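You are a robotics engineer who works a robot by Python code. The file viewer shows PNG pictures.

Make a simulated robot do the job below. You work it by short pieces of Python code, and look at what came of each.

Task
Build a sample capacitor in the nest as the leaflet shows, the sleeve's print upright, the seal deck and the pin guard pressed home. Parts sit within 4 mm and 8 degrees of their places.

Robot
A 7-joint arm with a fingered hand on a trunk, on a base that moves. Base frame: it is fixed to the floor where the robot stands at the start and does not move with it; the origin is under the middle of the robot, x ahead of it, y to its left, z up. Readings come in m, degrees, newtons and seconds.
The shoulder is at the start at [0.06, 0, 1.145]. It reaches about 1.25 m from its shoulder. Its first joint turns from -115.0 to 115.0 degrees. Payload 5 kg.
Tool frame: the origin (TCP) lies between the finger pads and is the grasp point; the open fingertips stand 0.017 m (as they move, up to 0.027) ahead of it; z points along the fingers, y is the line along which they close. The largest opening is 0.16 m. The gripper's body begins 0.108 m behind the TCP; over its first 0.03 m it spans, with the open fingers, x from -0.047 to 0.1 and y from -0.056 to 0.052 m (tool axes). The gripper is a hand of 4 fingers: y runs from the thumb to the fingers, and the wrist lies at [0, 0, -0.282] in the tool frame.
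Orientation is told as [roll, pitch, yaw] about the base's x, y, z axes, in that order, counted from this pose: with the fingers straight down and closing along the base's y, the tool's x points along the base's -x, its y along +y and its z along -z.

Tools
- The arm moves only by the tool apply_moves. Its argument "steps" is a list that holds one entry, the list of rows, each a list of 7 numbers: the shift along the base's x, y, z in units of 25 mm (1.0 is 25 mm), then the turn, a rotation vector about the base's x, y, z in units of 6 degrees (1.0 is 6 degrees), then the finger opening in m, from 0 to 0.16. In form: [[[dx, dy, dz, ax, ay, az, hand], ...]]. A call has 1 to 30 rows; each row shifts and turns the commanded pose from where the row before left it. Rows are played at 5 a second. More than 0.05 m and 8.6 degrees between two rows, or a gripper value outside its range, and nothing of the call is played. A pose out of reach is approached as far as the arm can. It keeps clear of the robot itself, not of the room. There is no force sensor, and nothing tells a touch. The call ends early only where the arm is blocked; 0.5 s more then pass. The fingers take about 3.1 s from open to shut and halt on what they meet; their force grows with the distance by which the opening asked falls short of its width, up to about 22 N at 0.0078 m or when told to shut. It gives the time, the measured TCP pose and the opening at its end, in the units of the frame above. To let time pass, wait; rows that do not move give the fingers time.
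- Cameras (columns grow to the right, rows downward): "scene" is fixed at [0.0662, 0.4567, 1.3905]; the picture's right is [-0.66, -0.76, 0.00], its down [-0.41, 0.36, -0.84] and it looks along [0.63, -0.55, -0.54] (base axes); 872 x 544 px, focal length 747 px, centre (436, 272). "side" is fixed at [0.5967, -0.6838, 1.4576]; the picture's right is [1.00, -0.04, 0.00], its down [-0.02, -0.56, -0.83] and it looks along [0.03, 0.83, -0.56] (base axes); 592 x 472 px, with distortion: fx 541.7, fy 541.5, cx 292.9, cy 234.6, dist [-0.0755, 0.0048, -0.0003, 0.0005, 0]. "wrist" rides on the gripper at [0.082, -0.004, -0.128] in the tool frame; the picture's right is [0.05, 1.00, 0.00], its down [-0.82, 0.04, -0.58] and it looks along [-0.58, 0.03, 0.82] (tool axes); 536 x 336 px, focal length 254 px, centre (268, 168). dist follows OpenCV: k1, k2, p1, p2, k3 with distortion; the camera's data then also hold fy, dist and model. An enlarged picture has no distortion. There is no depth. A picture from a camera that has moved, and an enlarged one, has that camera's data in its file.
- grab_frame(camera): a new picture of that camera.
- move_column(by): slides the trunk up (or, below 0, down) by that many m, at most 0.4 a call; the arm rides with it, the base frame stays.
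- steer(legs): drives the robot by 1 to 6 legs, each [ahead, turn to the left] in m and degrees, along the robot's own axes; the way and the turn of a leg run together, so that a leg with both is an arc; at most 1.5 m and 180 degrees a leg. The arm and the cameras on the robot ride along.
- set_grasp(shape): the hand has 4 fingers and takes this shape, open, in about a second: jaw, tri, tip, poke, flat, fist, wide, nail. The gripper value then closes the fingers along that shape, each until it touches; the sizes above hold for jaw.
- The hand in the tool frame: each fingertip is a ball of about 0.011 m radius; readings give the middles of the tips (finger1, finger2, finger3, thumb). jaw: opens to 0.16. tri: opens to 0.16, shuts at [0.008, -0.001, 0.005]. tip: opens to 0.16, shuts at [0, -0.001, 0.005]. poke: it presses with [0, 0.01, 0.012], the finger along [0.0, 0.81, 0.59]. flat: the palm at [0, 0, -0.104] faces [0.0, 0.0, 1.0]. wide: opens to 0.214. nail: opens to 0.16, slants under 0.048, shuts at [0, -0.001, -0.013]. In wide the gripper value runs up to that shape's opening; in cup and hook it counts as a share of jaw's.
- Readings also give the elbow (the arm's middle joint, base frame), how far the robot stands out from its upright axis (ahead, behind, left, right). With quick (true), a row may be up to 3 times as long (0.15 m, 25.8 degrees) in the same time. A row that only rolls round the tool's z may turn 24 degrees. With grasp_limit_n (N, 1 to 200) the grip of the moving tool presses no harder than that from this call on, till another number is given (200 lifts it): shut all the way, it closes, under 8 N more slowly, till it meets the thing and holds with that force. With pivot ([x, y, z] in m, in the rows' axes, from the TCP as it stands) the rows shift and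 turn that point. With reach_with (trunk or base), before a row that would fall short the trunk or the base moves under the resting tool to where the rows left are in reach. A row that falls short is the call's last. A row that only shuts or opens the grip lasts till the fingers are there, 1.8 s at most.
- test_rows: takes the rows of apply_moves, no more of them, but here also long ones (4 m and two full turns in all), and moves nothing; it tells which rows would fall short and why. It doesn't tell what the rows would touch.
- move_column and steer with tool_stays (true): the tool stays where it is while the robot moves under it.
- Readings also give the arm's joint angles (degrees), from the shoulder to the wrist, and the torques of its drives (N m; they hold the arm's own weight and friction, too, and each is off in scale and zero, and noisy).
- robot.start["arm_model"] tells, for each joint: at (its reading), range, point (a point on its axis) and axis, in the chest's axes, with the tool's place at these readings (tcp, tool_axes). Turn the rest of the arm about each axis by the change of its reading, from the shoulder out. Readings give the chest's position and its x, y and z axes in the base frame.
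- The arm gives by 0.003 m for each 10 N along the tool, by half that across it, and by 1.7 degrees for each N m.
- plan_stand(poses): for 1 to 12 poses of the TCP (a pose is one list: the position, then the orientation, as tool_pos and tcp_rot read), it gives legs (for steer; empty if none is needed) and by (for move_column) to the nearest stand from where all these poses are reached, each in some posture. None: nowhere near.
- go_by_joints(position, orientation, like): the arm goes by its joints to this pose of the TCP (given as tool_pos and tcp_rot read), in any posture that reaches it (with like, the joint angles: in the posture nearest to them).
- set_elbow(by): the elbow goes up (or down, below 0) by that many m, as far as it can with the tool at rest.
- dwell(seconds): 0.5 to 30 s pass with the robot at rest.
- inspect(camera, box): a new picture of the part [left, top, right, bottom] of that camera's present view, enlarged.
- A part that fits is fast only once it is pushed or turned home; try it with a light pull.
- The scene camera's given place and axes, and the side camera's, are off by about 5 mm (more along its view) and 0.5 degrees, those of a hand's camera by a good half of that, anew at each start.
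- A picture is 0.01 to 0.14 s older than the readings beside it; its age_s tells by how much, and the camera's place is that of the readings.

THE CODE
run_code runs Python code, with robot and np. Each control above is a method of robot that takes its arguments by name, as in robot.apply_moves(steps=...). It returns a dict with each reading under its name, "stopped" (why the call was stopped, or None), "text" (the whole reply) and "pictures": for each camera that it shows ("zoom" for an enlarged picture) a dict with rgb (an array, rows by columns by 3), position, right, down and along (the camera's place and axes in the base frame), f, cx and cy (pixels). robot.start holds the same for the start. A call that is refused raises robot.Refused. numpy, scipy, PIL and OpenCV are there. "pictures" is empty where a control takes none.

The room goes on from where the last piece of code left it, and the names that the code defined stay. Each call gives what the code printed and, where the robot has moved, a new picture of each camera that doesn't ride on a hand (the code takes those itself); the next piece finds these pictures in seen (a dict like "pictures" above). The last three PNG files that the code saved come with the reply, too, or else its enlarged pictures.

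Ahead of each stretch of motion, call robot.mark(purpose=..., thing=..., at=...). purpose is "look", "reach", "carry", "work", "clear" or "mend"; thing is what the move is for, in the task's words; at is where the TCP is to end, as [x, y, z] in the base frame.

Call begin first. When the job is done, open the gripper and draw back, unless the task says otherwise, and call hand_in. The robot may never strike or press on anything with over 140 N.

Request:
begin()

```text
The code runs in /workdir/runs/start0.
time: 0.0
tool_pos: [0.5331, -0.3526, 1.0572]
tcp_rot: [-0.1, 0.0, 0.0]
finger_gap: 0.1598
shape: jaw
fingertips: [[0.0305, 0.0893, 0.007], [-0.0004, 0.0893, 0.0073], [-0.0297, 0.0903, 0.0068], [0.0002, -0.0911, 0.0042]]
joint angles: [59.5, 21.6, 27.7, 110.3, -12.7, 51.0, -115.4]
joint torques: [1.43, -21.93, 3.84, -14.1, 0.3, 0.27, -0.08]
elbow: [0.19, -0.1806, 1.5959]
trunk travel left (down, up): [-0.5, 0.49]
robot x, y, heading: [0.0011, -0.0003, 0.1]
stands out: [0.599, 0.31, 0.35, 0.461]
chest position: [-0.0001, -0.0002, 1.1455]
chest axes: [[1.0, 0.0, -0.0001], [0.0, 1.0, 0.0001], [0.0001, -0.0001, 1.0]]
at 0 s; pictures: scene, side
```

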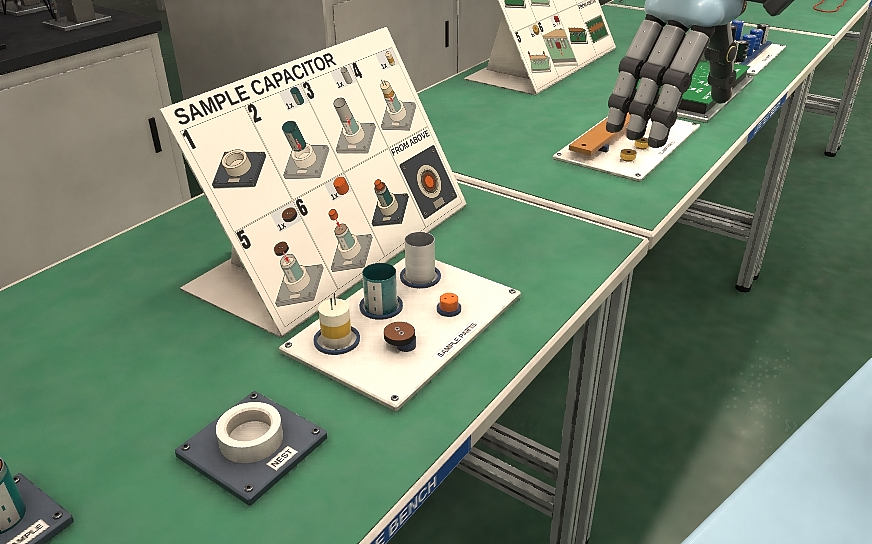

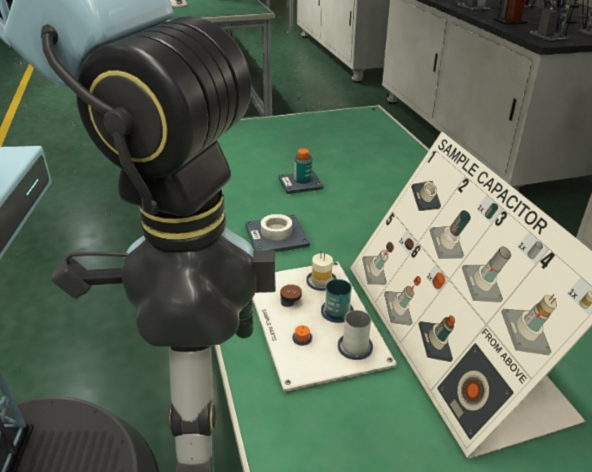

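```python
from PIL import Image
print(robot.start.keys())
print(robot.start['arm_model'])
def save(p,name):
    Image.fromarray(np.asarray(p['rgb']).astype(np.uint8)).save(name)
def insp(cam,box,name):
    r=robot.inspect(camera=cam,box=box)
    p=r['pictures']['zoom']; save(p,name); return p
a=insp('scene',[160,20,480,220],'a.png')
b=insp('scene',[200,140,480,340],'b.png')
c=insp('scene',[270,215,530,415],'c.png')
print({k:v for k,v in a.items() if k!='rgb'}, a['rgb'].shape)
```

```text
dict_keys(['stopped', 'text', 'time', 'tool_pos', 'tcp_rot', 'finger_gap', 'shape', 'fingertips', 'joint angles', 'joint torques', 'elbow', 'trunk travel left (down, up)', 'robot x, y, heading', 'stands out', 'chest position', 'chest axes', 'pictures', 'arm_model'])
{'at': [59.51, 21.61, 27.69, 110.33, -12.68, 51.03, -115.44], 'range': [[-112.0, 112.0], [-18.0, 155.0], [-147.0, 147.0], [2.0, 147.0], [-164.0, 164.0], [-115.0, 115.0], [-172.0, 172.0]], 'point': [[0.0599, 0.0001, -0.0999], [0.0599, 0.0001, 0.0001], [0.0879, -0.0474, 0.1393], [0.1886, -0.1788, 0.4501], [0.312, -0.2479, 0.3902], [0.532, -0.3525, 0.1932], [0.5321, -0.3525, 0.1232]], 'axis': [[0.0001, -0.0001, -1.0], [0.8617, 0.5074, 0.0], [0.1868, -0.3173, 0.9297], [0.5437, 0.8216, 0.1711], [0.7023, -0.3338, -0.6288], [0.4296, 0.903, 0.0005], [0.0004, 0.0003, -1.0]], 'slides': [False, False, False, False, False, False, False], 'tcp': [0.5321, -0.3524, -0.0886], 'tool_axes': [[-1.0, 0.0001, -0.0004], [0.0001, 1.0, 0.0003], [0.0004, 0.0003, -1.0]]}
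{'position': array([0.0662, 0.4567, 1.3905]), 'right': array([-0.6554, -0.7552,  0.    ]), 'down': array([-0.4108,  0.3565, -0.8392]), 'along': array([ 0.6338, -0.55  , -0.5439]), 'f': 2032.7, 'cx': 751.5, 'cy': 685.4, 'age_s': 0.082} (544, 872, 3)
at 0 s; pictures: a.png, b.png, c.png
```

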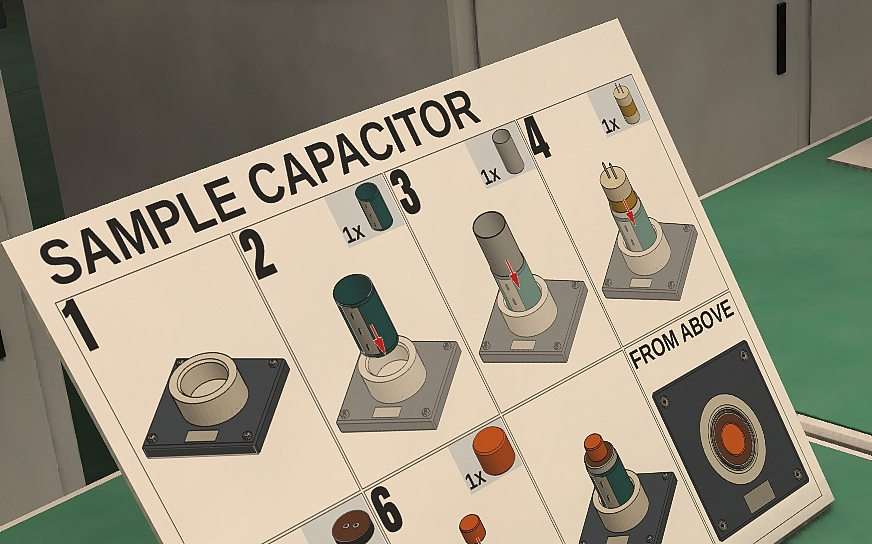

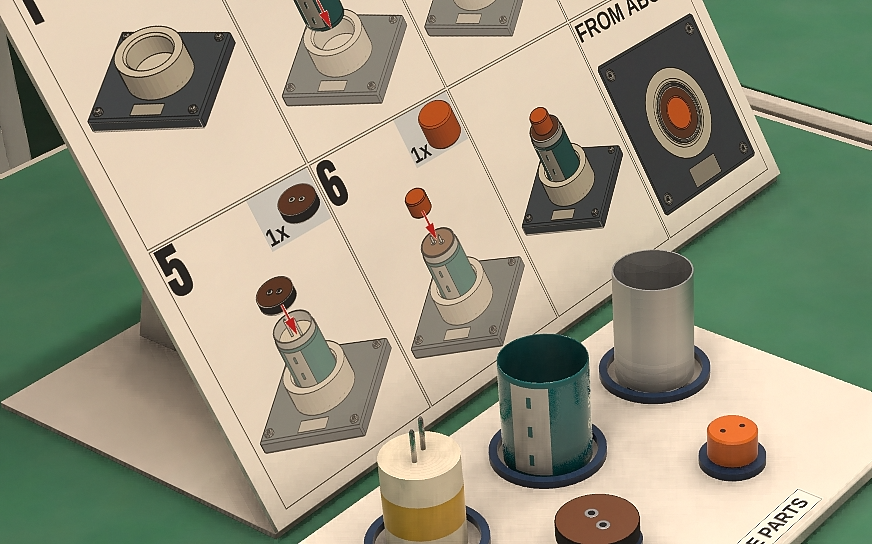

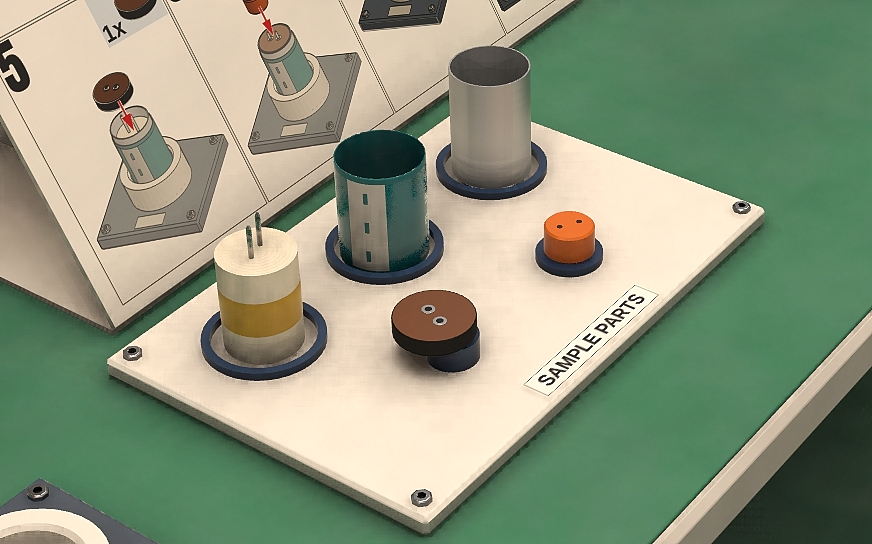

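```python
a=insp('side',[270,240,390,370],'a.png')
b=insp('side',[255,135,345,205],'b.png')
c=insp('side',[350,120,592,472],'c.png')
```

```text
at 0 s; pictures: a.png, b.png, c.png
```

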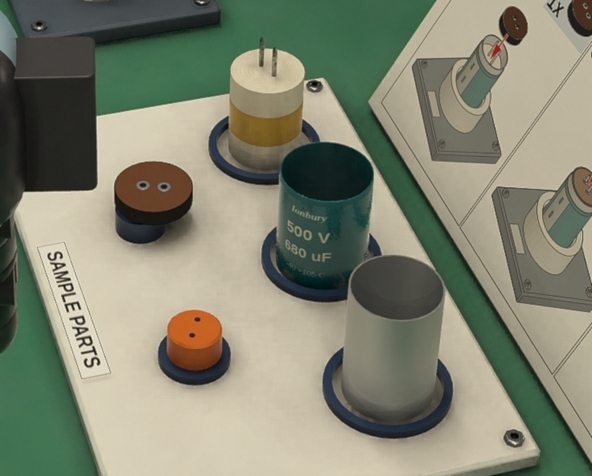

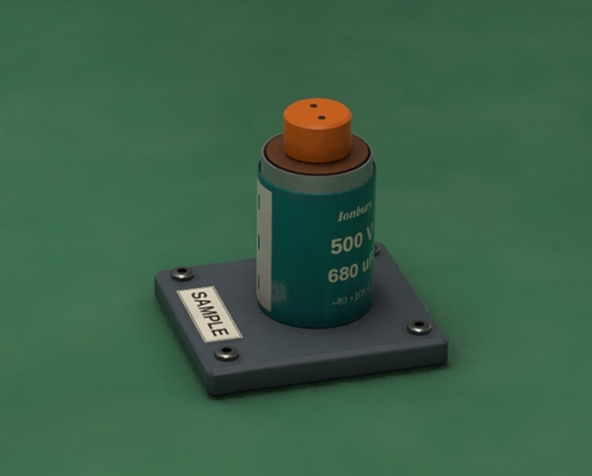

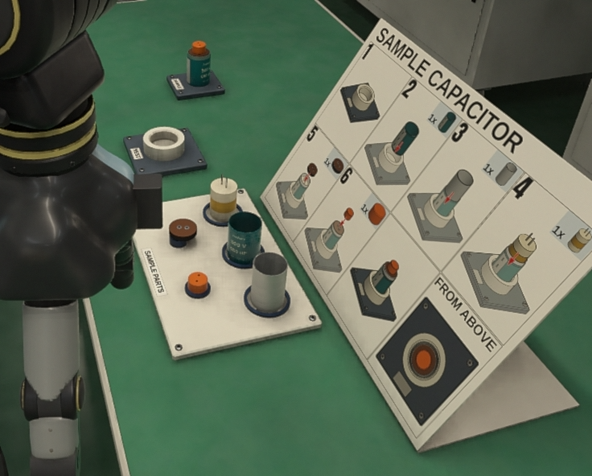

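```python
a=insp('scene',[265,80,400,185],'a.png')
b=insp('scene',[260,195,400,310],'b.png')
c=insp('scene',[340,130,480,240],'c.png')
```

```text
at 0 s; pictures: a.png, b.png, c.png
```

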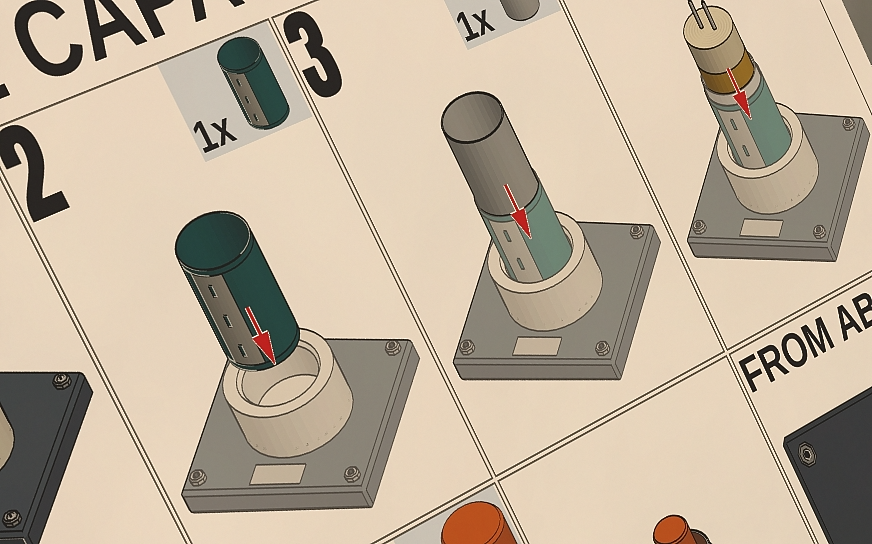

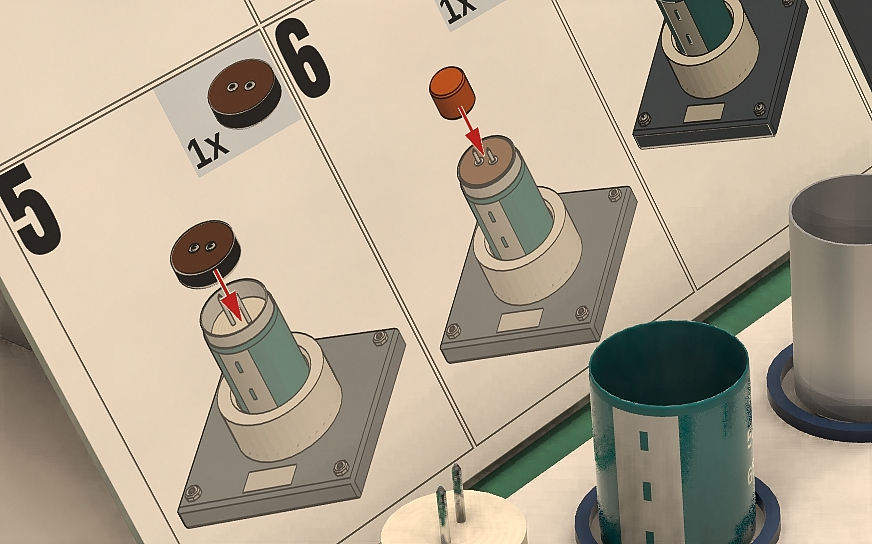

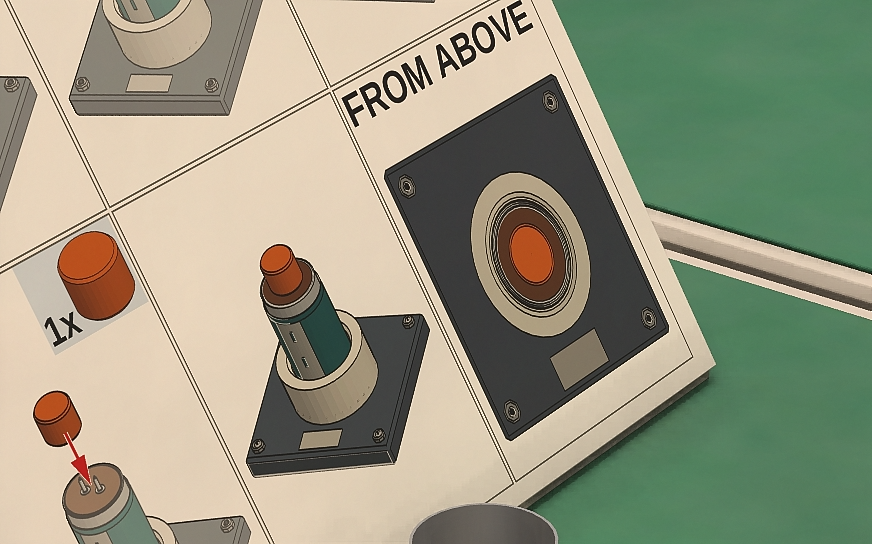

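```python
Z={}
Z['s_wind']=insp('scene',[290,285,420,366],'a.png')
Z['s_slv']=insp('scene',[340,225,490,325],'b.png')
Z['s_nest']=insp('scene',[165,380,345,510],'c.png')
for k in Z: print(k,{kk:v for kk,v in Z[k].items() if kk in('f','cx','cy')},Z[k]['rgb'].shape)
print({k:{kk:v for kk,v in p.items() if kk!='rgb'} for k,p in robot.start['pictures'].items()})
```

```text
s_wind {'f': 5012.8, 'cx': 979.3, 'cy': -86.9} (544, 872, 3)
s_slv {'f': 4065.4, 'cx': 550.2, 'cy': 255.7} (544, 872, 3)
s_nest {'f': 3127.2, 'cx': 1193.4, 'cy': -451.9} (544, 872, 3)
{'scene': {'position': array([0.0662, 0.4567, 1.3905]), 'right': array([-0.6554, -0.7552,  0.    ]), 'down': array([-0.4108,  0.3565, -0.8392]), 'along': array([ 0.6338, -0.55  , -0.5439]), 'f': 747.3, 'cx': 436.0, 'cy': 272.0, 'age_s': 0.082}, 'wrist': {'position': array([ 0.4504, -0.357 ,  1.1843]), 'right': array([-5.190e-02,  9.987e-01,  5.000e-04]), 'down': array([0.8154, 0.042 , 0.5773]), 'along': array([ 0.5765,  0.0304, -0.8165]), 'f': 254.5, 'cx': 268.0, 'cy': 168.0, 'age_s': 0.027}, 'side': {'position': array([ 0.5967, -0.6838,  1.4576]), 'right': array([ 0.9991, -0.0421,  0.    ]), 'down': array([-0.0236, -0.5593, -0.8286]), 'along': array([ 0.0349,  0.8279, -0.5598]), 'f': 541.7, 'cx': 292.9, 'cy': 234.6, 'fy': 541.5, 'dist': array([-0.0755,  0.0048, -0.0003,  0.0005,  0.    ]), 'model': 'radial', 'age_s': 0.102}}
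at 0 s; pictures: a.png, b.png, c.png
```

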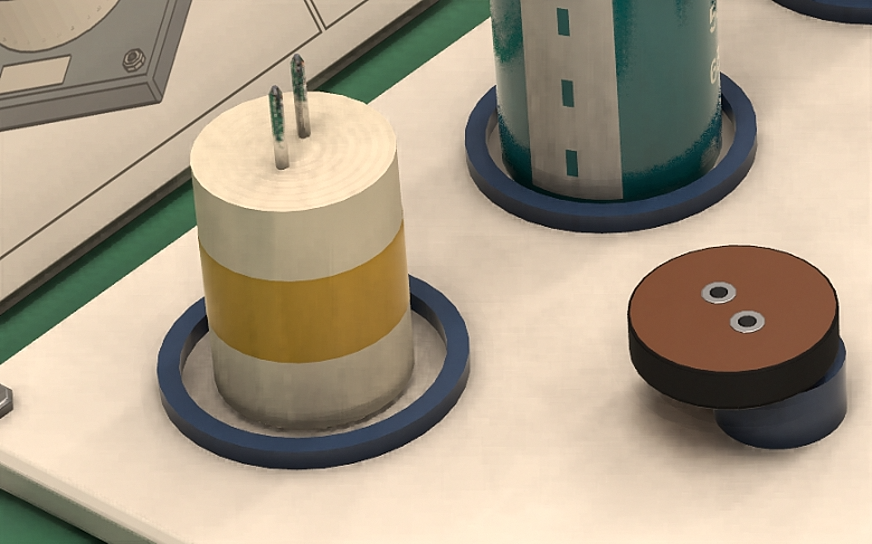

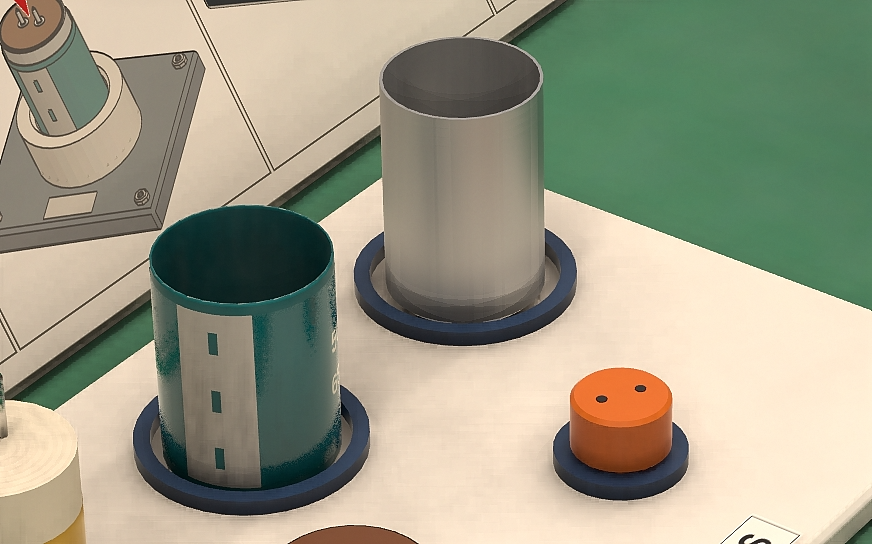

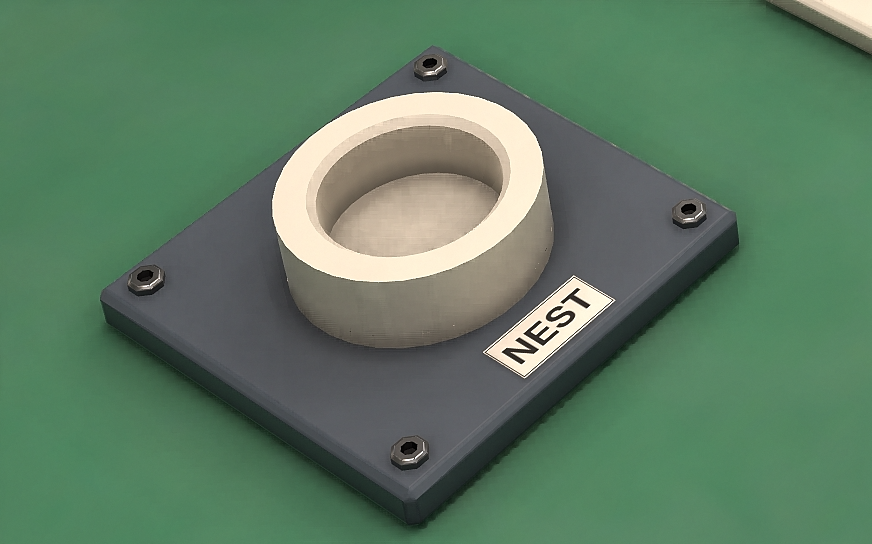

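```python
Z['d_wind']=insp('side',[270,245,360,317],'a.png')
Z['d_can']=insp('side',[280,300,405,400],'b.png')
Z['d_nest']=insp('side',[235,195,325,267],'c.png')
for k in Z: print(k,{kk:v for kk,v in Z[k].items() if kk!='rgb'},Z[k]['rgb'].shape)
```

```text
s_wind {'position': array([0.0662, 0.4567, 1.3905]), 'right': array([-0.6554, -0.7552,  0.    ]), 'down': array([-0.4108,  0.3565, -0.8392]), 'along': array([ 0.6338, -0.55  , -0.5439]), 'f': 5012.8, 'cx': 979.3, 'cy': -86.9, 'age_s': 0.082} (544, 872, 3)
s_slv {'position': array([0.0662, 0.4567, 1.3905]), 'right': array([-0.6554, -0.7552,  0.    ]), 'down': array([-0.4108,  0.3565, -0.8392]), 'along': array([ 0.6338, -0.55  , -0.5439]), 'f': 4065.4, 'cx': 550.2, 'cy': 255.7, 'age_s': 0.082} (544, 872, 3)
s_nest {'position': array([0.0662, 0.4567, 1.3905]), 'right': array([-0.6554, -0.7552,  0.    ]), 'down': array([-0.4108,  0.3565, -0.8392]), 'along': array([ 0.6338, -0.55  , -0.5439]), 'f': 3127.2, 'cx': 1193.4, 'cy': -451.9, 'age_s': 0.082} (544, 872, 3)
d_wind {'position': array([ 0.5967, -0.6838,  1.4576]), 'right': array([ 0.9991, -0.0421,  0.    ]), 'down': array([-0.0236, -0.5593, -0.8286]), 'along': array([ 0.0349,  0.8279, -0.5598]), 'f': 3553.2, 'cx': 150.4, 'cy': -67.2, 'age_s': 0.102} (476, 592, 3)
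d_can {'position': array([ 0.5967, -0.6838,  1.4576]), 'right': array([ 0.9991, -0.0421,  0.    ]), 'down': array([-0.0236, -0.5593, -0.8286]), 'along': array([ 0.0349,  0.8279, -0.5598]), 'f': 2536.8, 'cx': 61.4, 'cy': -307.0, 'age_s': 0.102} (476, 592, 3)
d_nest {'position': array([ 0.5967, -0.6838,  1.4576]), 'right': array([ 0.9991, -0.0421,  0.    ]), 'down': array([-0.0236, -0.5593, -0.8286]), 'along': array([ 0.0349,  0.8279, -0.5598]), 'f': 3559.9, 'cx': 381.0, 'cy': 261.6, 'age_s': 0.102} (476, 592, 3)
at 0 s; pictures: a.png, b.png, c.png
```

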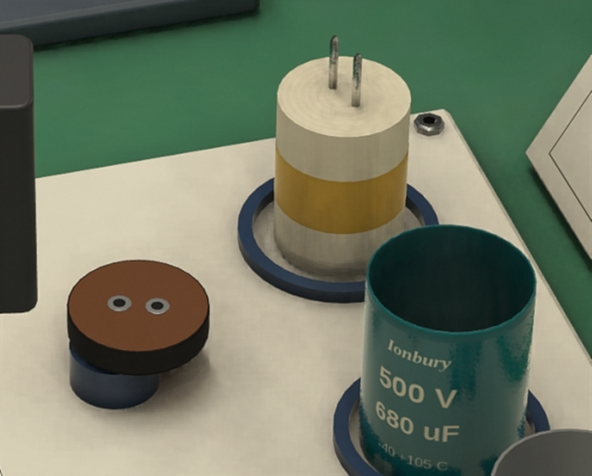

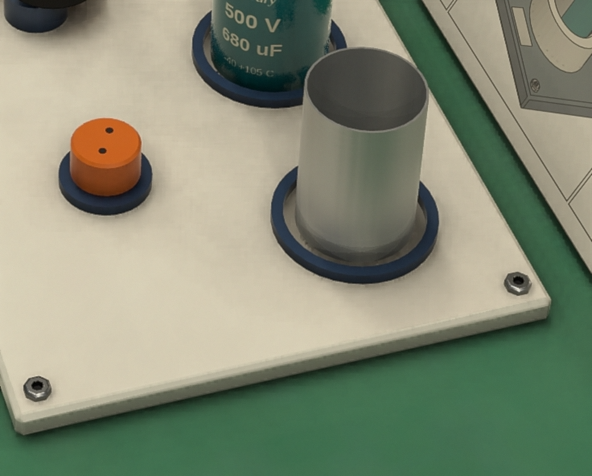

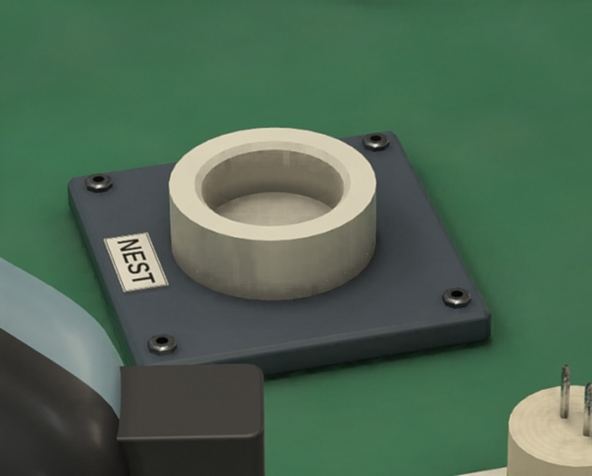

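```python
def ray(p,uv):
    d=np.array(p['along'])+np.array(p['right'])*(uv[0]-p['cx'])/p['f']+np.array(p['down'])*(uv[1]-p['cy'])/p.get('fy',p['f'])
    return np.array(p['position'],float),d/np.linalg.norm(d)
def tri(*obs):
    A=np.zeros((3,3));b=np.zeros(3);R=[]
    for p,uv in obs:
        o,d=ray(p,uv);M=np.eye(3)-np.outer(d,d);A+=M;b+=M@o;R.append((o,M))
    x=np.linalg.solve(A,b)
    return x,[np.linalg.norm(M@(x-o)) for o,M in R]
def onz(p,uv,z):
    o,d=ray(p,uv);return o+d*(z-o[2])/d[2]
def proj(p,X):
    v=np.asarray(X)-p['position'];z=v@p['along']
    return np.stack([p['cx']+p['f']*(v@p['right'])/z,p['cy']+p.get('fy',p['f'])*(v@p['down'])/z],-1)
np.set_printoptions(precision=4,suppress=True)
pairs={
'nest_scr_fl':(('s_nest',(145,276)),('d_nest',(376,139))),
'nest_scr_fr':(('s_nest',(429,64)),('d_nest',(457,295))),
'nest_scr_nr':(('s_nest',(688,209)),('d_nest',(162,341))),
'nest_scr_nl':(('s_nest',(409,449)),('d_nest',(98,181))),
'nest_top':(('s_nest',(408,186)),('d_nest',(272,183))),
'pinA_base':(('s_wind',(282,166)),('d_wind',(333,87))),
'pinB_base':(('s_wind',(304,135)),('d_wind',(356,105))),
'pinA_tip':(('s_wind',(276,87)),('d_wind',(335,36))),
'pinB_tip':(('s_wind',(297,55)),('d_wind',(358,54))),
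'deckh1':(('s_wind',(718,292)),('d_wind',(157,305))),
'deckh2':(('s_wind',(747,321)),('d_wind',(119,303))),
'guard1':(('s_slv',(601,399)),('d_can',(109,130))),
'guard2':(('s_slv',(640,388)),('d_can',(102,151))),
'cantop':(('s_slv',(461,77)),('d_can',(367,88))),
'slvtop':(('s_slv',(242,254)),('d_wind',(452,278))),
}
for k,v in pairs.items():
    x,e=tri(*[(Z[a],uv) for a,uv in v]);print(k,x,np.array(e))
r=robot.grab_frame(camera='wrist');print(r.keys());W0=r['pictures']['wrist'];save(W0,'a.png')
```

```text
nest_scr_fl [0.6346 0.2979 0.8397] [0.0028 0.0028]
nest_scr_fr [0.6561 0.2091 0.839 ] [0.0022 0.0022]
nest_scr_nr [0.5665 0.1878 0.8401] [0.0017 0.0017]
nest_scr_nl [0.545  0.2765 0.8402] [0.0022 0.0022]
nest_top [0.6003 0.2433 0.8591] [0.0024 0.0024]
pinA_base [0.6777 0.0872 0.8832] [0.0015 0.0015]
pinB_base [0.6831 0.0789 0.8831] [0.0016 0.0016]
pinA_tip [0.6776 0.0871 0.9001] [0.0017 0.0017]
pinB_tip [0.6831 0.0789 0.9   ] [0.0016 0.0016]
deckh1 [0.6279 0.031  0.856 ] [0.0009 0.0009]
deckh2 [0.618  0.0324 0.856 ] [0.0008 0.0008]
guard1 [ 0.6391 -0.0556  0.8533] [0.0003 0.0003]
guard2 [ 0.6363 -0.0653  0.8533] [0.0002 0.0002]
cantop [ 0.7203 -0.0818  0.8934] [0.0006 0.0006]
slvtop [0.7003 0.0005 0.8876] [0.0011 0.0011]
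dict_keys(['stopped', 'text', 'taken', 'pictures'])
at 0 s; pictures: a.png
```

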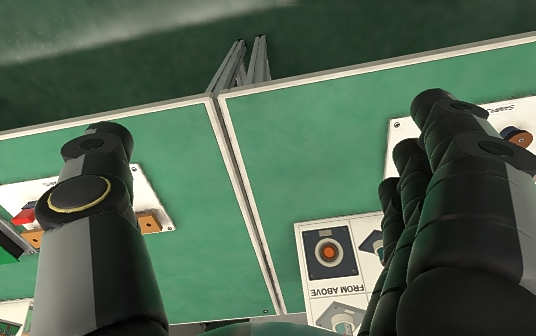

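```python
Z['s_hand']=insp('scene',[570,10,790,160],'a.png')
Z['d_samp']=insp('side',[262,138,342,202],'b.png')
Z['s_samp']=insp('scene',[0,440,140,544],'c.png')
ft=np.array(robot.start['fingertips']);print(ft)
from scipy.spatial.transform import Rotation as Rot
R0=np.diag([-1.,1,-1])
def Rtool(rpy): return Rot.from_euler('xyz',rpy,degrees=True).as_matrix()@R0
T=np.array(robot.start['tool_pos']);R=Rtool(robot.start['tcp_rot'])
print(proj(Z['s_hand'],T+ft@R.T))
```

```text
[[ 0.0305  0.0893  0.007 ]
 [-0.0004  0.0893  0.0073]
 [-0.0297  0.0903  0.0068]
 [ 0.0002 -0.0911  0.0042]]
[[365.4711 475.4645]
 [284.5958 447.7193]
 [209.6307 421.0568]
 [591.5911 311.5777]]
at 0 s; pictures: a.png, b.png, c.png
```

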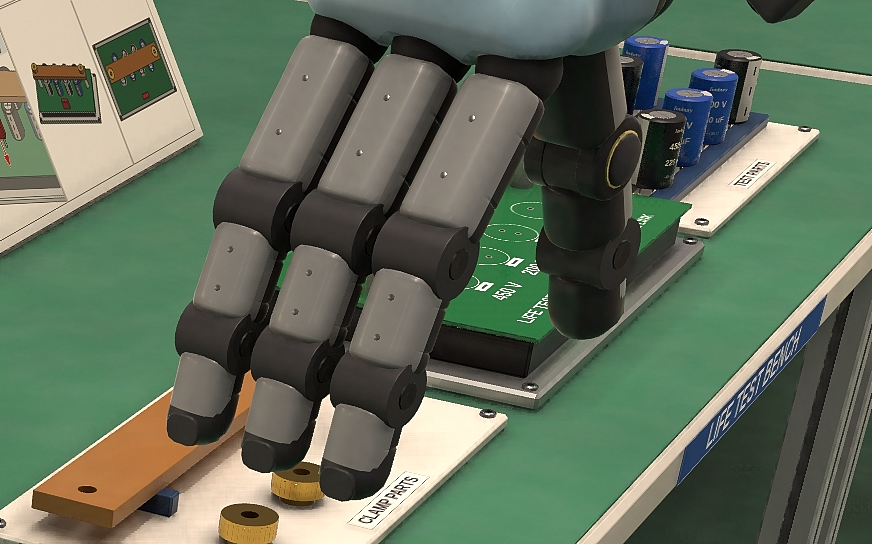

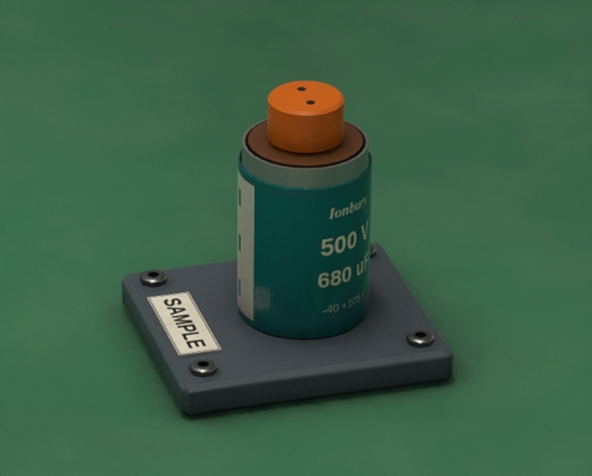

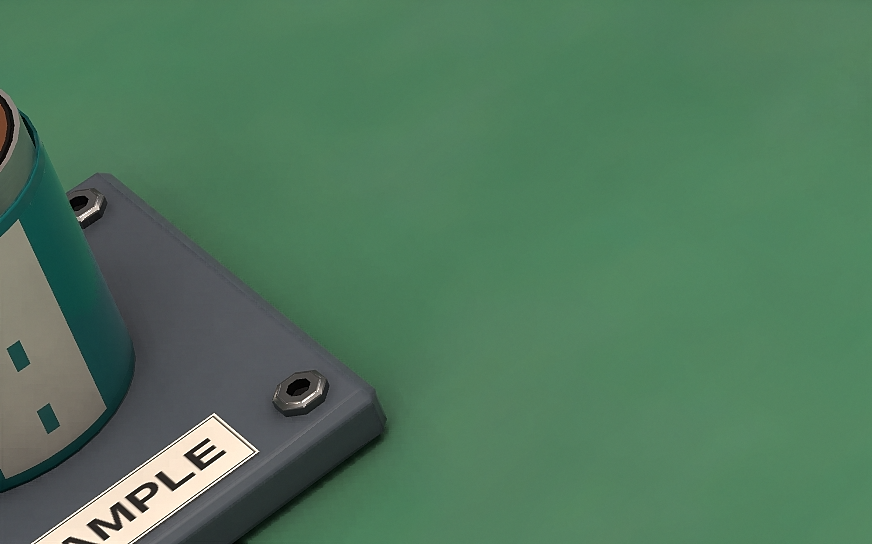

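```python
from scipy.optimize import least_squares
import cv2
Z['s_tray']=insp('scene',[270,215,530,415],'a.png')
Z['s_trayR']=insp('scene',[410,250,555,341],'b.png')
Z['s_trayN']=insp('scene',[270,325,415,416],'c.png')
```

```text
at 0 s; pictures: a.png, b.png, c.png
```

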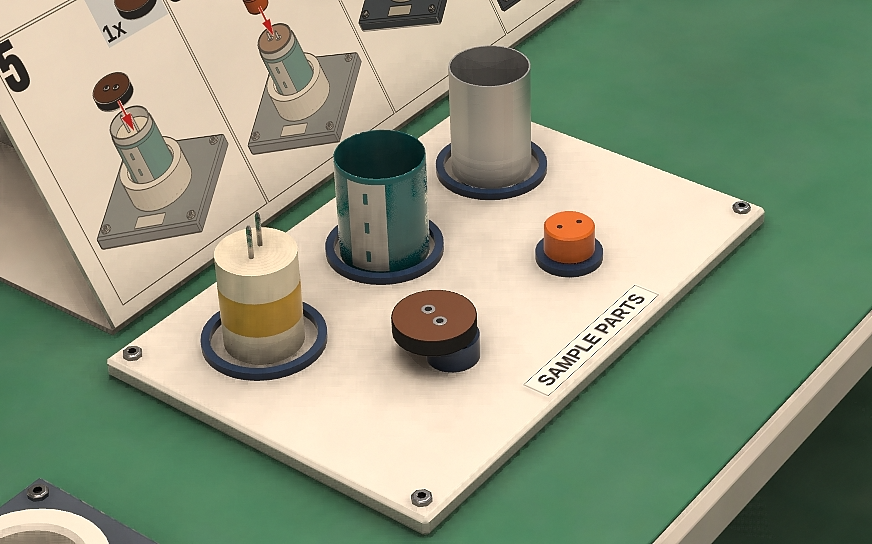

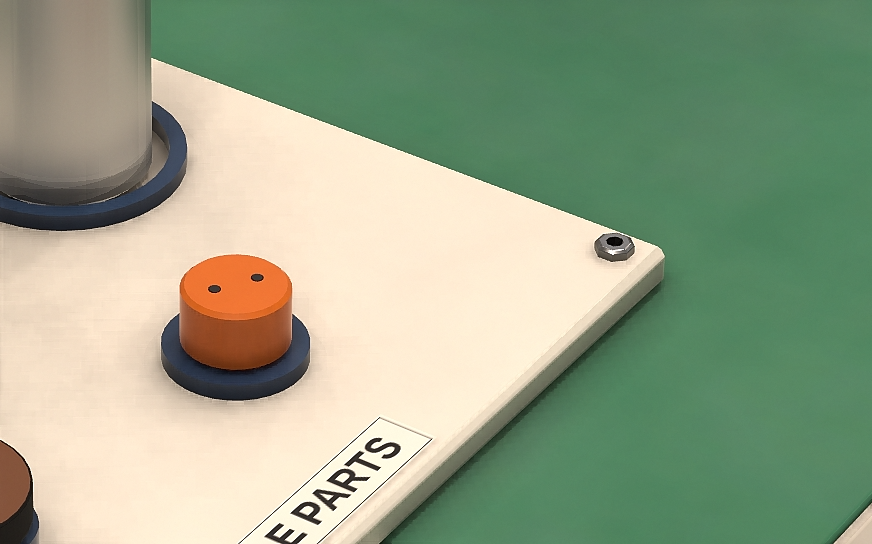

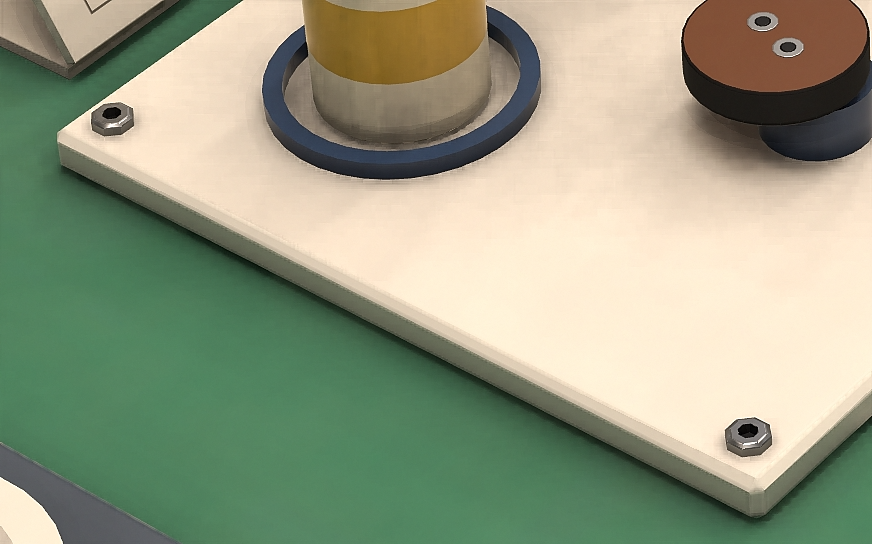

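```python
from scipy import ndimage as ndi
for k in Z: Z[k]['cam']='scene' if k[0]=='s' else 'side'
def blob(p,uv,r=9):
    g=p['rgb'].astype(float).max(2); u,v=int(round(uv[0])),int(round(uv[1]))
    w=g[v-r:v+r+1,u-r:u+r+1]; c=ndi.gaussian_filter(w,1)[r-2:r+3,r-2:r+3].min()
    th=c+0.4*(np.percentile(w,75)-c)
    lab,n=ndi.label(w<th); l=lab[r,r]
    if l==0: return np.array(uv,float)
    yy,xx=np.nonzero(lab==l); out=np.array([xx.mean()+u-r,yy.mean()+v-r])
    return out if np.linalg.norm(out-uv)<2.5 else np.array(uv,float)
OBS=[]  # (point name, picture key, uv, sigma px)
def add(name,key,uv,sig=1.0,b=False):
    uv2=blob(Z[key],uv) if b else np.array(uv,float)
    OBS.append((name,key,uv2+0.5,sig))
for n,v in pairs.items():
    if n in('nest_top','cantop','slvtop'): continue
    for key,uv in v: add(n,key,uv,1.0 if 'pin' not in n else 2.0,b='pin' not in n)
add('tray_fl','s_trayN',(112,113),1,True);add('tray_fl','d_wind',(429,121),1,True)
add('tray_nl','s_trayN',(748,430),1,True)
add('tray_nr','s_trayR',(614,241),1,True);add('tray_nr','d_can',(37,385),1,True)
add('tray_fr','d_can',(518,281),1,True)
add('samp_nr','s_samp',(298,387),1,True);add('samp_nr','d_samp',(203,366),1,True)
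add('samp_fr','s_samp',(79,203),1.5);add('samp_fr','d_samp',(420,337),1,True)
add('samp_nl','d_samp',(153,276),1,True)
add('guard1','s_trayR',(214,289),1,True);add('guard2','s_trayR',(257,278),1,True)
CAL={'scene':np.zeros(6),'side':np.zeros(6),'wrist':np.zeros(6)}
def corr(p,cal=None):
    cal=cal or CAL; c=cal[p['cam']]
    B=np.stack([p['right'],p['down'],p['along']],1).astype(float)
    U,_,Vt=np.linalg.svd(B);B=U@Vt
    B2=B@Rot.from_rotvec(c[3:]).as_matrix()
    q=dict(p);q['position']=p['position']+B@c[:3];q['right'],q['down'],q['along']=B2.T
    return q
groups=[['nest_scr_fl','nest_scr_fr','nest_scr_nr','nest_scr_nl','samp_nr','samp_fr','samp_nl'],['tray_fl','tray_nl','tray_nr','tray_fr'],['deckh1','deckh2'],['guard1','guard2'],['pinA_tip','pinB_tip'],['pinA_base','pinB_base']]
PT={}
def bundle(verbose=True):
    names=sorted({o[0] for o in OBS})
    for n in names:
        if n not in PT:
            ob=[(corr(Z[k]),uv) for nn,k,uv,s in OBS if nn==n]
            PT[n]=tri(*ob)[0] if len({Z[k]['cam'] for nn,k,uv,s in OBS if nn==n})>1 else onz(*ob[0],0.838)
    x0=np.concatenate([CAL['scene'],CAL['side'],CAL['wrist']]+[PT[n] for n in names])
    def un(x): return {'scene':x[:6],'side':x[6:12],'wrist':x[12:18]},{n:x[18+3*i:21+3*i] for i,n in enumerate(names)}
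    def res(x):
        cal,P=un(x);r=[];cc={k:corr(Z[k],cal) for k in {o[1] for o in OBS}}
        for n,k,uv,s in OBS: r+=list((proj(cc[k],P[n])-uv)/s)
        for c,(st,sr) in {'scene':(.004,.4),'side':(.004,.4),'wrist':(.002,.25)}.items():
            r+=list(cal[c][:3]/(np.array([1,1,1.6])*st))+list(cal[c][3:]/np.radians(sr))
        for g in groups:
            g=[n for n in g if n in P]
            z=np.array([P[n][2] for n in g]);r+=list((z-z.mean())/0.0001)
        return np.array(r)
    s=least_squares(res,x0,loss='soft_l1',x_scale=0.001)
    cal,P=un(s.x);CAL.update(cal);PT.update(P)
    if verbose:
        for c in CAL: print(c,CAL[c][:3]*1000,np.degrees(CAL[c][3:]))
        for n in names: print(n,PT[n],[np.round(proj(corr(Z[k]),PT[n])-uv,1).tolist() for nn,k,uv,sg in OBS if nn==n])
bundle()
def ang(a,b): d=PT[a]-PT[b];return np.degrees(np.arctan2(d[1],d[0])),np.linalg.norm(d)
for a,b in [('nest_scr_fl','nest_scr_nl'),('nest_scr_fr','nest_scr_nr'),('nest_scr_fl','nest_scr_fr'),('nest_scr_nl','nest_scr_nr'),('tray_fl','tray_nl'),('tray_nl','tray_nr'),('pinB_tip','pinA_tip'),('deckh1','deckh2'),('guard2','guard1'),('samp_fr','samp_nr')]: print(a,b,ang(a,b))
```

```text
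scene [ 0.5447 -0.8666 -2.5117] [0.159  0.1428 0.4083]
side [0.5815 0.8923 2.3693] [-0.1308 -0.0421 -0.195 ]
wrist [ 0. -0.  0.] [-0. -0. -0.]
deckh1 [0.6287 0.0264 0.8568] [[0.2, 0.1], [0.2, -0.2]]
deckh2 [0.6189 0.0279 0.8568] [[0.1, 0.1], [0.2, -0.2]]
guard1 [ 0.6396 -0.0603  0.8546] [[0.0, -0.1], [0.0, -0.2], [0.0, 0.0]]
guard2 [ 0.6368 -0.0698  0.8546] [[0.0, 0.1], [0.1, 0.1], [-0.0, -0.0]]
nest_scr_fl [0.6358 0.2943 0.8401] [[-0.2, -0.0], [-0.1, 0.5]]
nest_scr_fr [0.657  0.205  0.8401] [[-0.2, -0.2], [-0.2, 0.2]]
nest_scr_nl [0.5466 0.2733 0.8401] [[-0.1, 0.0], [-0.0, 0.3]]
nest_scr_nr [0.5679 0.184  0.84  ] [[-0.0, -0.1], [-0.1, -0.1]]
pinA_base [0.6784 0.0825 0.8843] [[0.1, 0.3], [0.3, -0.0]]
pinA_tip [0.6782 0.0824 0.9012] [[-0.3, -0.4], [-0.5, 0.4]]
pinB_base [0.6837 0.0743 0.8843] [[-0.1, -0.3], [-0.3, 0.1]]
pinB_tip [0.6837 0.0742 0.9012] [[-0.1, -0.0], [-0.1, 0.2]]
samp_fr [0.7041 0.4358 0.84  ] [[-0.3, -0.7], [-0.4, 0.0]]
samp_nl [0.6203 0.4814 0.8401] [[-0.0, 0.0]]
samp_nr [0.6347 0.4198 0.8401] [[0.3, 0.3], [0.5, -0.6]]
tray_fl [0.711  0.1276 0.8382] [[0.1, 0.1], [0.2, -0.1]]
tray_fr [ 0.7691 -0.117   0.8382] [[-0.0, 0.0]]
tray_nl [0.554  0.0907 0.8382] [[0.0, -0.0]]
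tray_nr [ 0.6123 -0.1543  0.8382] [[-0.1, -0.1], [-0.2, 0.1]]
nest_scr_fl nest_scr_nl (np.float64(13.259781877033609), np.float64(0.09161149422742132))
nest_scr_fr nest_scr_nr (np.float64(13.236423499551998), np.float64(0.09160336353900556))
nest_scr_fl nest_scr_fr (np.float64(103.39407635489674), np.float64(0.09178547398183425))
nest_scr_nl nest_scr_nr (np.float64(103.39921342747067), np.float64(0.09174814911365892))
tray_fl tray_nl (np.float64(13.252516263490492), np.float64(0.16129716633026686))
tray_nl tray_nr (np.float64(103.3780084875311), np.float64(0.2517495862365787))
pinB_tip pinA_tip (np.float64(-56.1743419237106), np.float64(0.009934611446024092))
deckh1 deckh2 (np.float64(-8.797070770643451), np.float64(0.009974379144435587))
guard2 guard1 (np.float64(-106.64915272394796), np.float64(0.009988363945172128))
samp_fr samp_nr (np.float64(13.032355666237768), np.float64(0.07125497142515307))
at 0 s; pictures: none, as the robot has not moved
```

```python
def circ(c,r,th,n=(0,0,1)):
    n=np.array(n,float);n/=np.linalg.norm(n);e1=np.cross([0,1,0],n);e1/=np.linalg.norm(e1);e2=np.cross(n,e1)
    return np.asarray(c)+r*(np.cos(th)[:,None]*e1+np.sin(th)[:,None]*e2)
def samp(img,pts):
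    return np.stack([ndi.map_coordinates(img[...,i],[pts[...,1]-0.5,pts[...,0]-0.5],order=1,mode='nearest') for i in range(3)],-1)
def edges(key,c,r,w=5,arc=None,N=90,n=(0,0,1),thr=4):
    p=corr(Z[key]);img=ndi.gaussian_filter(p['rgb'].astype(float),(0.8,0.8,0))
    az=np.arctan2(*(p['position']-c)[[1,0]])
    th=az+(np.linspace(-np.pi,np.pi,N,endpoint=False) if arc is None else np.radians(np.concatenate([np.linspace(a,b,max(3,int(N*(b-a)/360))) for a,b in arc])))
    P=proj(p,circ(c,r,th,n));P2=proj(p,circ(c,r,th+0.01,n));t=P2-P;t/=np.linalg.norm(t,axis=1)[:,None];nn=np.stack([t[:,1],-t[:,0]],1)
    s=np.arange(-w,w+.01,.25);S=samp(img,P[:,None]+s[None,:,None]*nn[:,None])
    g=np.linalg.norm(np.gradient(S,.25,axis=1),axis=2);i=g.argmax(1)
    H,Wd=img.shape[:2]
    ok=(i>0)&(i<len(s)-1)&(g.max(1)>thr)&(P[:,0]>3)&(P[:,0]<Wd-3)&(P[:,1]>3)&(P[:,1]<H-3)
    return (P+s[i][:,None]*nn)[ok]
def cres(p,uv,c,r,n=(0,0,1)):
    P=proj(p,circ(c,r,np.linspace(0,2*np.pi,721),n))
    i=np.clip(((uv[:,None]-P[None])**2).sum(2).argmin(1),0,719);t=P[i+1]-P[i];t/=np.linalg.norm(t,axis=1)[:,None]
    d=uv-P[i];return d[:,0]*t[:,1]-d[:,1]*t[:,0]
def fitc(views,c,r,fix=(),ws=(7,4,3),show=None,name=''):
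    x=np.array([*c,r],float);free=[i for i in range(4) if i not in fix]
    views=[(v,None) if isinstance(v,str) else v for v in views]
    for w in ws:
        E=[(corr(Z[k]),edges(k,x[:3],x[3],w,arc)) for k,arc in views]
        def f(y):
            xx=x.copy();xx[free]=y/1000
            return np.concatenate([cres(p,e,xx[:3],xx[3]) for p,e in E if len(e)])
        s=least_squares(f,x[free]*1000,loss='cauchy',f_scale=0.7);x[free]=s.x/1000
    print(name,'c',np.round(x[:3]*1000,2),'D %.2f'%(x[3]*2000),'med res %.2f'%np.median(abs(s.fun)),len(s.fun))
    return x
def draw(key,circles=(),pts=(),name='a.png',sc=1):
    p=corr(Z[key]);im=np.ascontiguousarray(p['rgb'].astype(np.uint8)).copy()
    if sc!=1: im=cv2.resize(im,None,fx=sc,fy=sc,interpolation=cv2.INTER_CUBIC)
    for x in circles:
        for u in proj(p,circ(x[:3],x[3],np.linspace(0,2*np.pi,48,endpoint=False))):
            cv2.circle(im,(int(u[0]*sc*16-8),int(u[1]*sc*16-8)),14,(255,0,255),-1,cv2.LINE_AA,4)
    for X in pts:
        u=proj(p,X);cv2.drawMarker(im,(int(u[0]*sc),int(u[1]*sc)),(255,0,0),cv2.MARKER_CROSS,9,1)
    Image.fromarray(im).save(name)
def T2(a,ua,b,ub): return tri((corr(Z[a]),np.array(ua)+.5),(corr(Z[b]),np.array(ub)+.5))[0]
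C={}
C['slv']=fitc(['s_slv','d_wind'],T2('s_slv',(242,254),'d_wind',(452,278)),.0204,name='slv')
C['can']=fitc(['s_slv','d_can'],T2('s_slv',(461,77),'d_can',(367,88)),.0192,name='can')
C['wind']=fitc(['s_wind','d_wind'],(PT['pinA_base']+PT['pinB_base'])/2,.0175,name='wind')
C['deck']=fitc(['s_wind','d_wind'],(PT['deckh1']+PT['deckh2'])/2,.018,name='deck')
C['guard']=fitc(['s_trayR','d_can'],(PT['guard1']+PT['guard2'])/2-[0,0,.001],.0112,name='guard')
nc=np.mean([PT[k] for k in groups[0][:4]],0);print(nc)
C['nest']=fitc(['s_nest','d_nest'],[nc[0],nc[1],.8595],.0325,name='nest')
C['nest_ch']=fitc(['s_nest','d_nest'],C['nest'][:3],.0245,name='nest chamfer',fix=(0,1,2))
C['nest_in']=fitc([('s_nest',[(100,260)]),('d_nest',[(100,260)])],C['nest'][:3]-[0,0,.002],.0225,name='nest in',fix=(0,1))
C['nest_fl']=fitc([('s_nest',[(130,230)]),('d_nest',[(130,230)])],C['nest'][:3]-[0,0,.018],C['nest_in'][3],name='nest floor',fix=(0,1,3),ws=(14,6,3))
draw('s_nest',[C[k] for k in C if 'nest' in k],name='a.png');draw('s_slv',C.values(),name='b.png');draw('s_wind',C.values(),name='c.png')
```

```text
slv c [700.57  -4.22 889.53] D 41.39 med res 0.27 178
can c [720.11 -86.66 895.52] D 38.22 med res 0.27 174
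wind c [680.92  78.45 884.41] D 35.87 med res 0.25 175
deck c [623.81  27.11 856.73] D 36.70 med res 0.25 178
guard c [638.25 -65.09 853.52] D 23.84 med res 0.25 178
[0.6018 0.2391 0.8401]
nest c [601.81 239.18 859.49] D 63.72 med res 0.24 180
nest chamfer c [601.81 239.18 859.49] D 48.05 med res 0.24 174
nest in c [601.81 239.18 857.58] D 43.97 med res 0.24 80
nest floor c [601.81 239.18 841.71] D 43.97 med res 0.24 50
at 0 s; pictures: a.png, b.png, c.png
```

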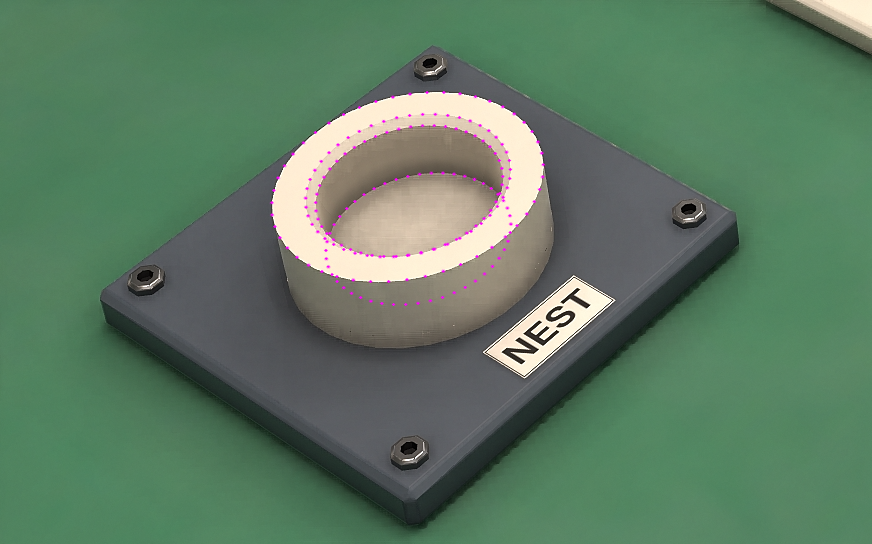

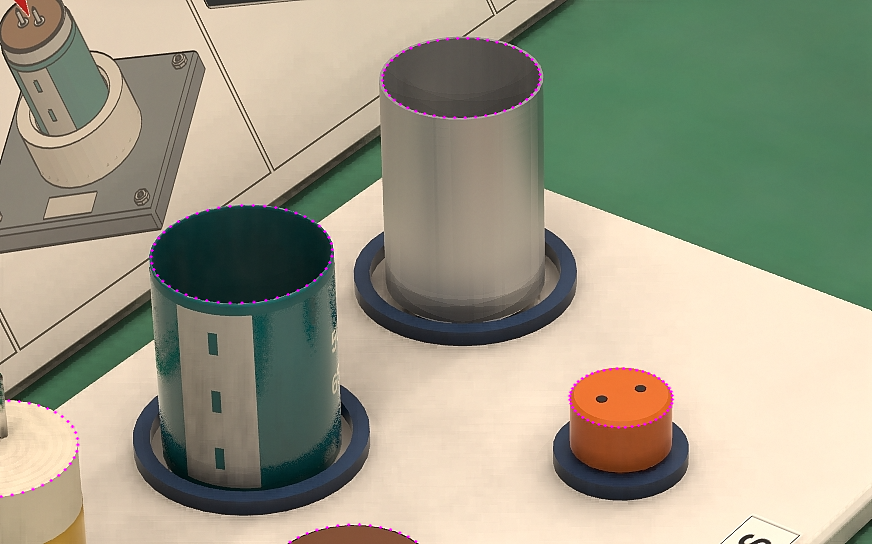

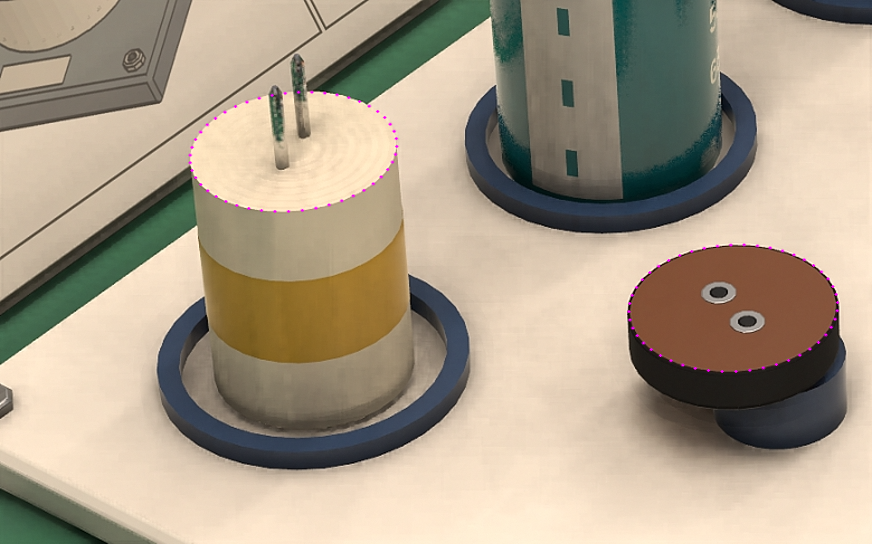

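```python
Z['s_deck']=insp('scene',[350,290,495,381],'a.png');Z['s_deck']['cam']='scene'
Z['d_deck']=insp('side',[255,270,353,348],'b.png');Z['d_deck']['cam']='side'
near=[(-70,70)]
def both(a,b,arc): return [(a,arc),(b,arc)]
dk=C['deck']
C['deck_b']=fitc([('s_deck',[(-75,0)]),('d_deck',[(0,75)])],dk[:3]-[0,0,.008],.0187,fix=(0,1),name='deck bottom',ws=(10,5,3))
pb=T2('s_wind',(781,405),'d_wind',(114,378));print(pb)
C['post']=fitc(both('s_deck','d_deck',[(-70,70)]),pb,.0115,name='post bottom',ws=(12,6,3))
g=C['guard']
C['guard_b']=fitc(both('s_trayR','d_deck',near),g[:3]-[0,0,.013],.012,fix=(0,1,3),name='guard bottom',ws=(12,6,3))
C['gseat']=fitc(both('s_trayR','d_deck',near),[g[0],g[1],.8356],.016,name='guard seat bottom',ws=(12,6,3))
draw('s_deck',[C[k] for k in('deck_b','post','guard_b','gseat')],name='a.png');draw('d_deck',[C[k] for k in('deck_b','post','guard_b','gseat')],name='b.png')
def oncyl(key,uv,c,r):
    o,d=ray(corr(Z[key]),np.array(uv)+.5);m=o[:2]-c[:2];a=d[:2]@d[:2];b=m@d[:2];t=(-b-np.sqrt(b*b-a*(m@m-r*r)))/a
    X=o+t*d;return np.degrees(np.arctan2(X[1]-c[1],X[0]-c[0])),X[2]
for uv in [(213,344),(216,401),(219,458),(178,320),(254,322)]: print('stripe',oncyl('s_slv',uv,C['slv'],.0212))
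# sample
sc_=np.array([0,0,0.])
from itertools import product
h=[blob(Z['d_samp'],u,5)+.5 for u in[(301,89),(310,102)]]
pS=corr(Z['d_samp'])
for z in (.905,.91,.915,.92): 
    a,b=[onz(pS,u,z) for u in h];print(z,(a+b)/2,np.degrees(np.arctan2(*(a-b)[[1,0]])),np.linalg.norm(a-b))
print('sample plate centre',(PT['samp_fr']+PT['samp_nl'])/2)
```

```text
deck bottom c [623.81  27.11 848.43] D 36.76 med res 0.26 36
[0.6174 0.0221 0.8359]
post bottom c [617.47  22.4  835.58] D 23.79 med res 0.04 70
guard bottom c [638.25 -65.09 840.83] D 24.00 med res 0.25 70
guard seat bottom c [638.19 -65.04 835.61] D 31.67 med res 0.07 70
stripe (np.float64(123.26162611782108), np.float64(0.8781691434001706))
stripe (np.float64(122.99553587069461), np.float64(0.8624548701214412))
stripe (np.float64(122.72395576006119), np.float64(0.8464458083700936))
stripe (np.float64(98.49472007608105), np.float64(0.8818983686514629))
stripe (np.float64(149.3771346546018), np.float64(0.8843727322615845))
0.905 [0.6692 0.4777 0.905 ] 103.3270929943992 0.010260687136359583
0.91 [0.6686 0.4671 0.91  ] 103.32709299439934 0.010167498692042157
0.915 [0.6679 0.4566 0.915 ] 103.32709299439917 0.010074310247724488
0.92 [0.6673 0.4461 0.92  ] 103.3270929943996 0.009981121803406845
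sample plate centre [0.6622 0.4586 0.84  ]
at 0 s; pictures: a.png, b.png
```

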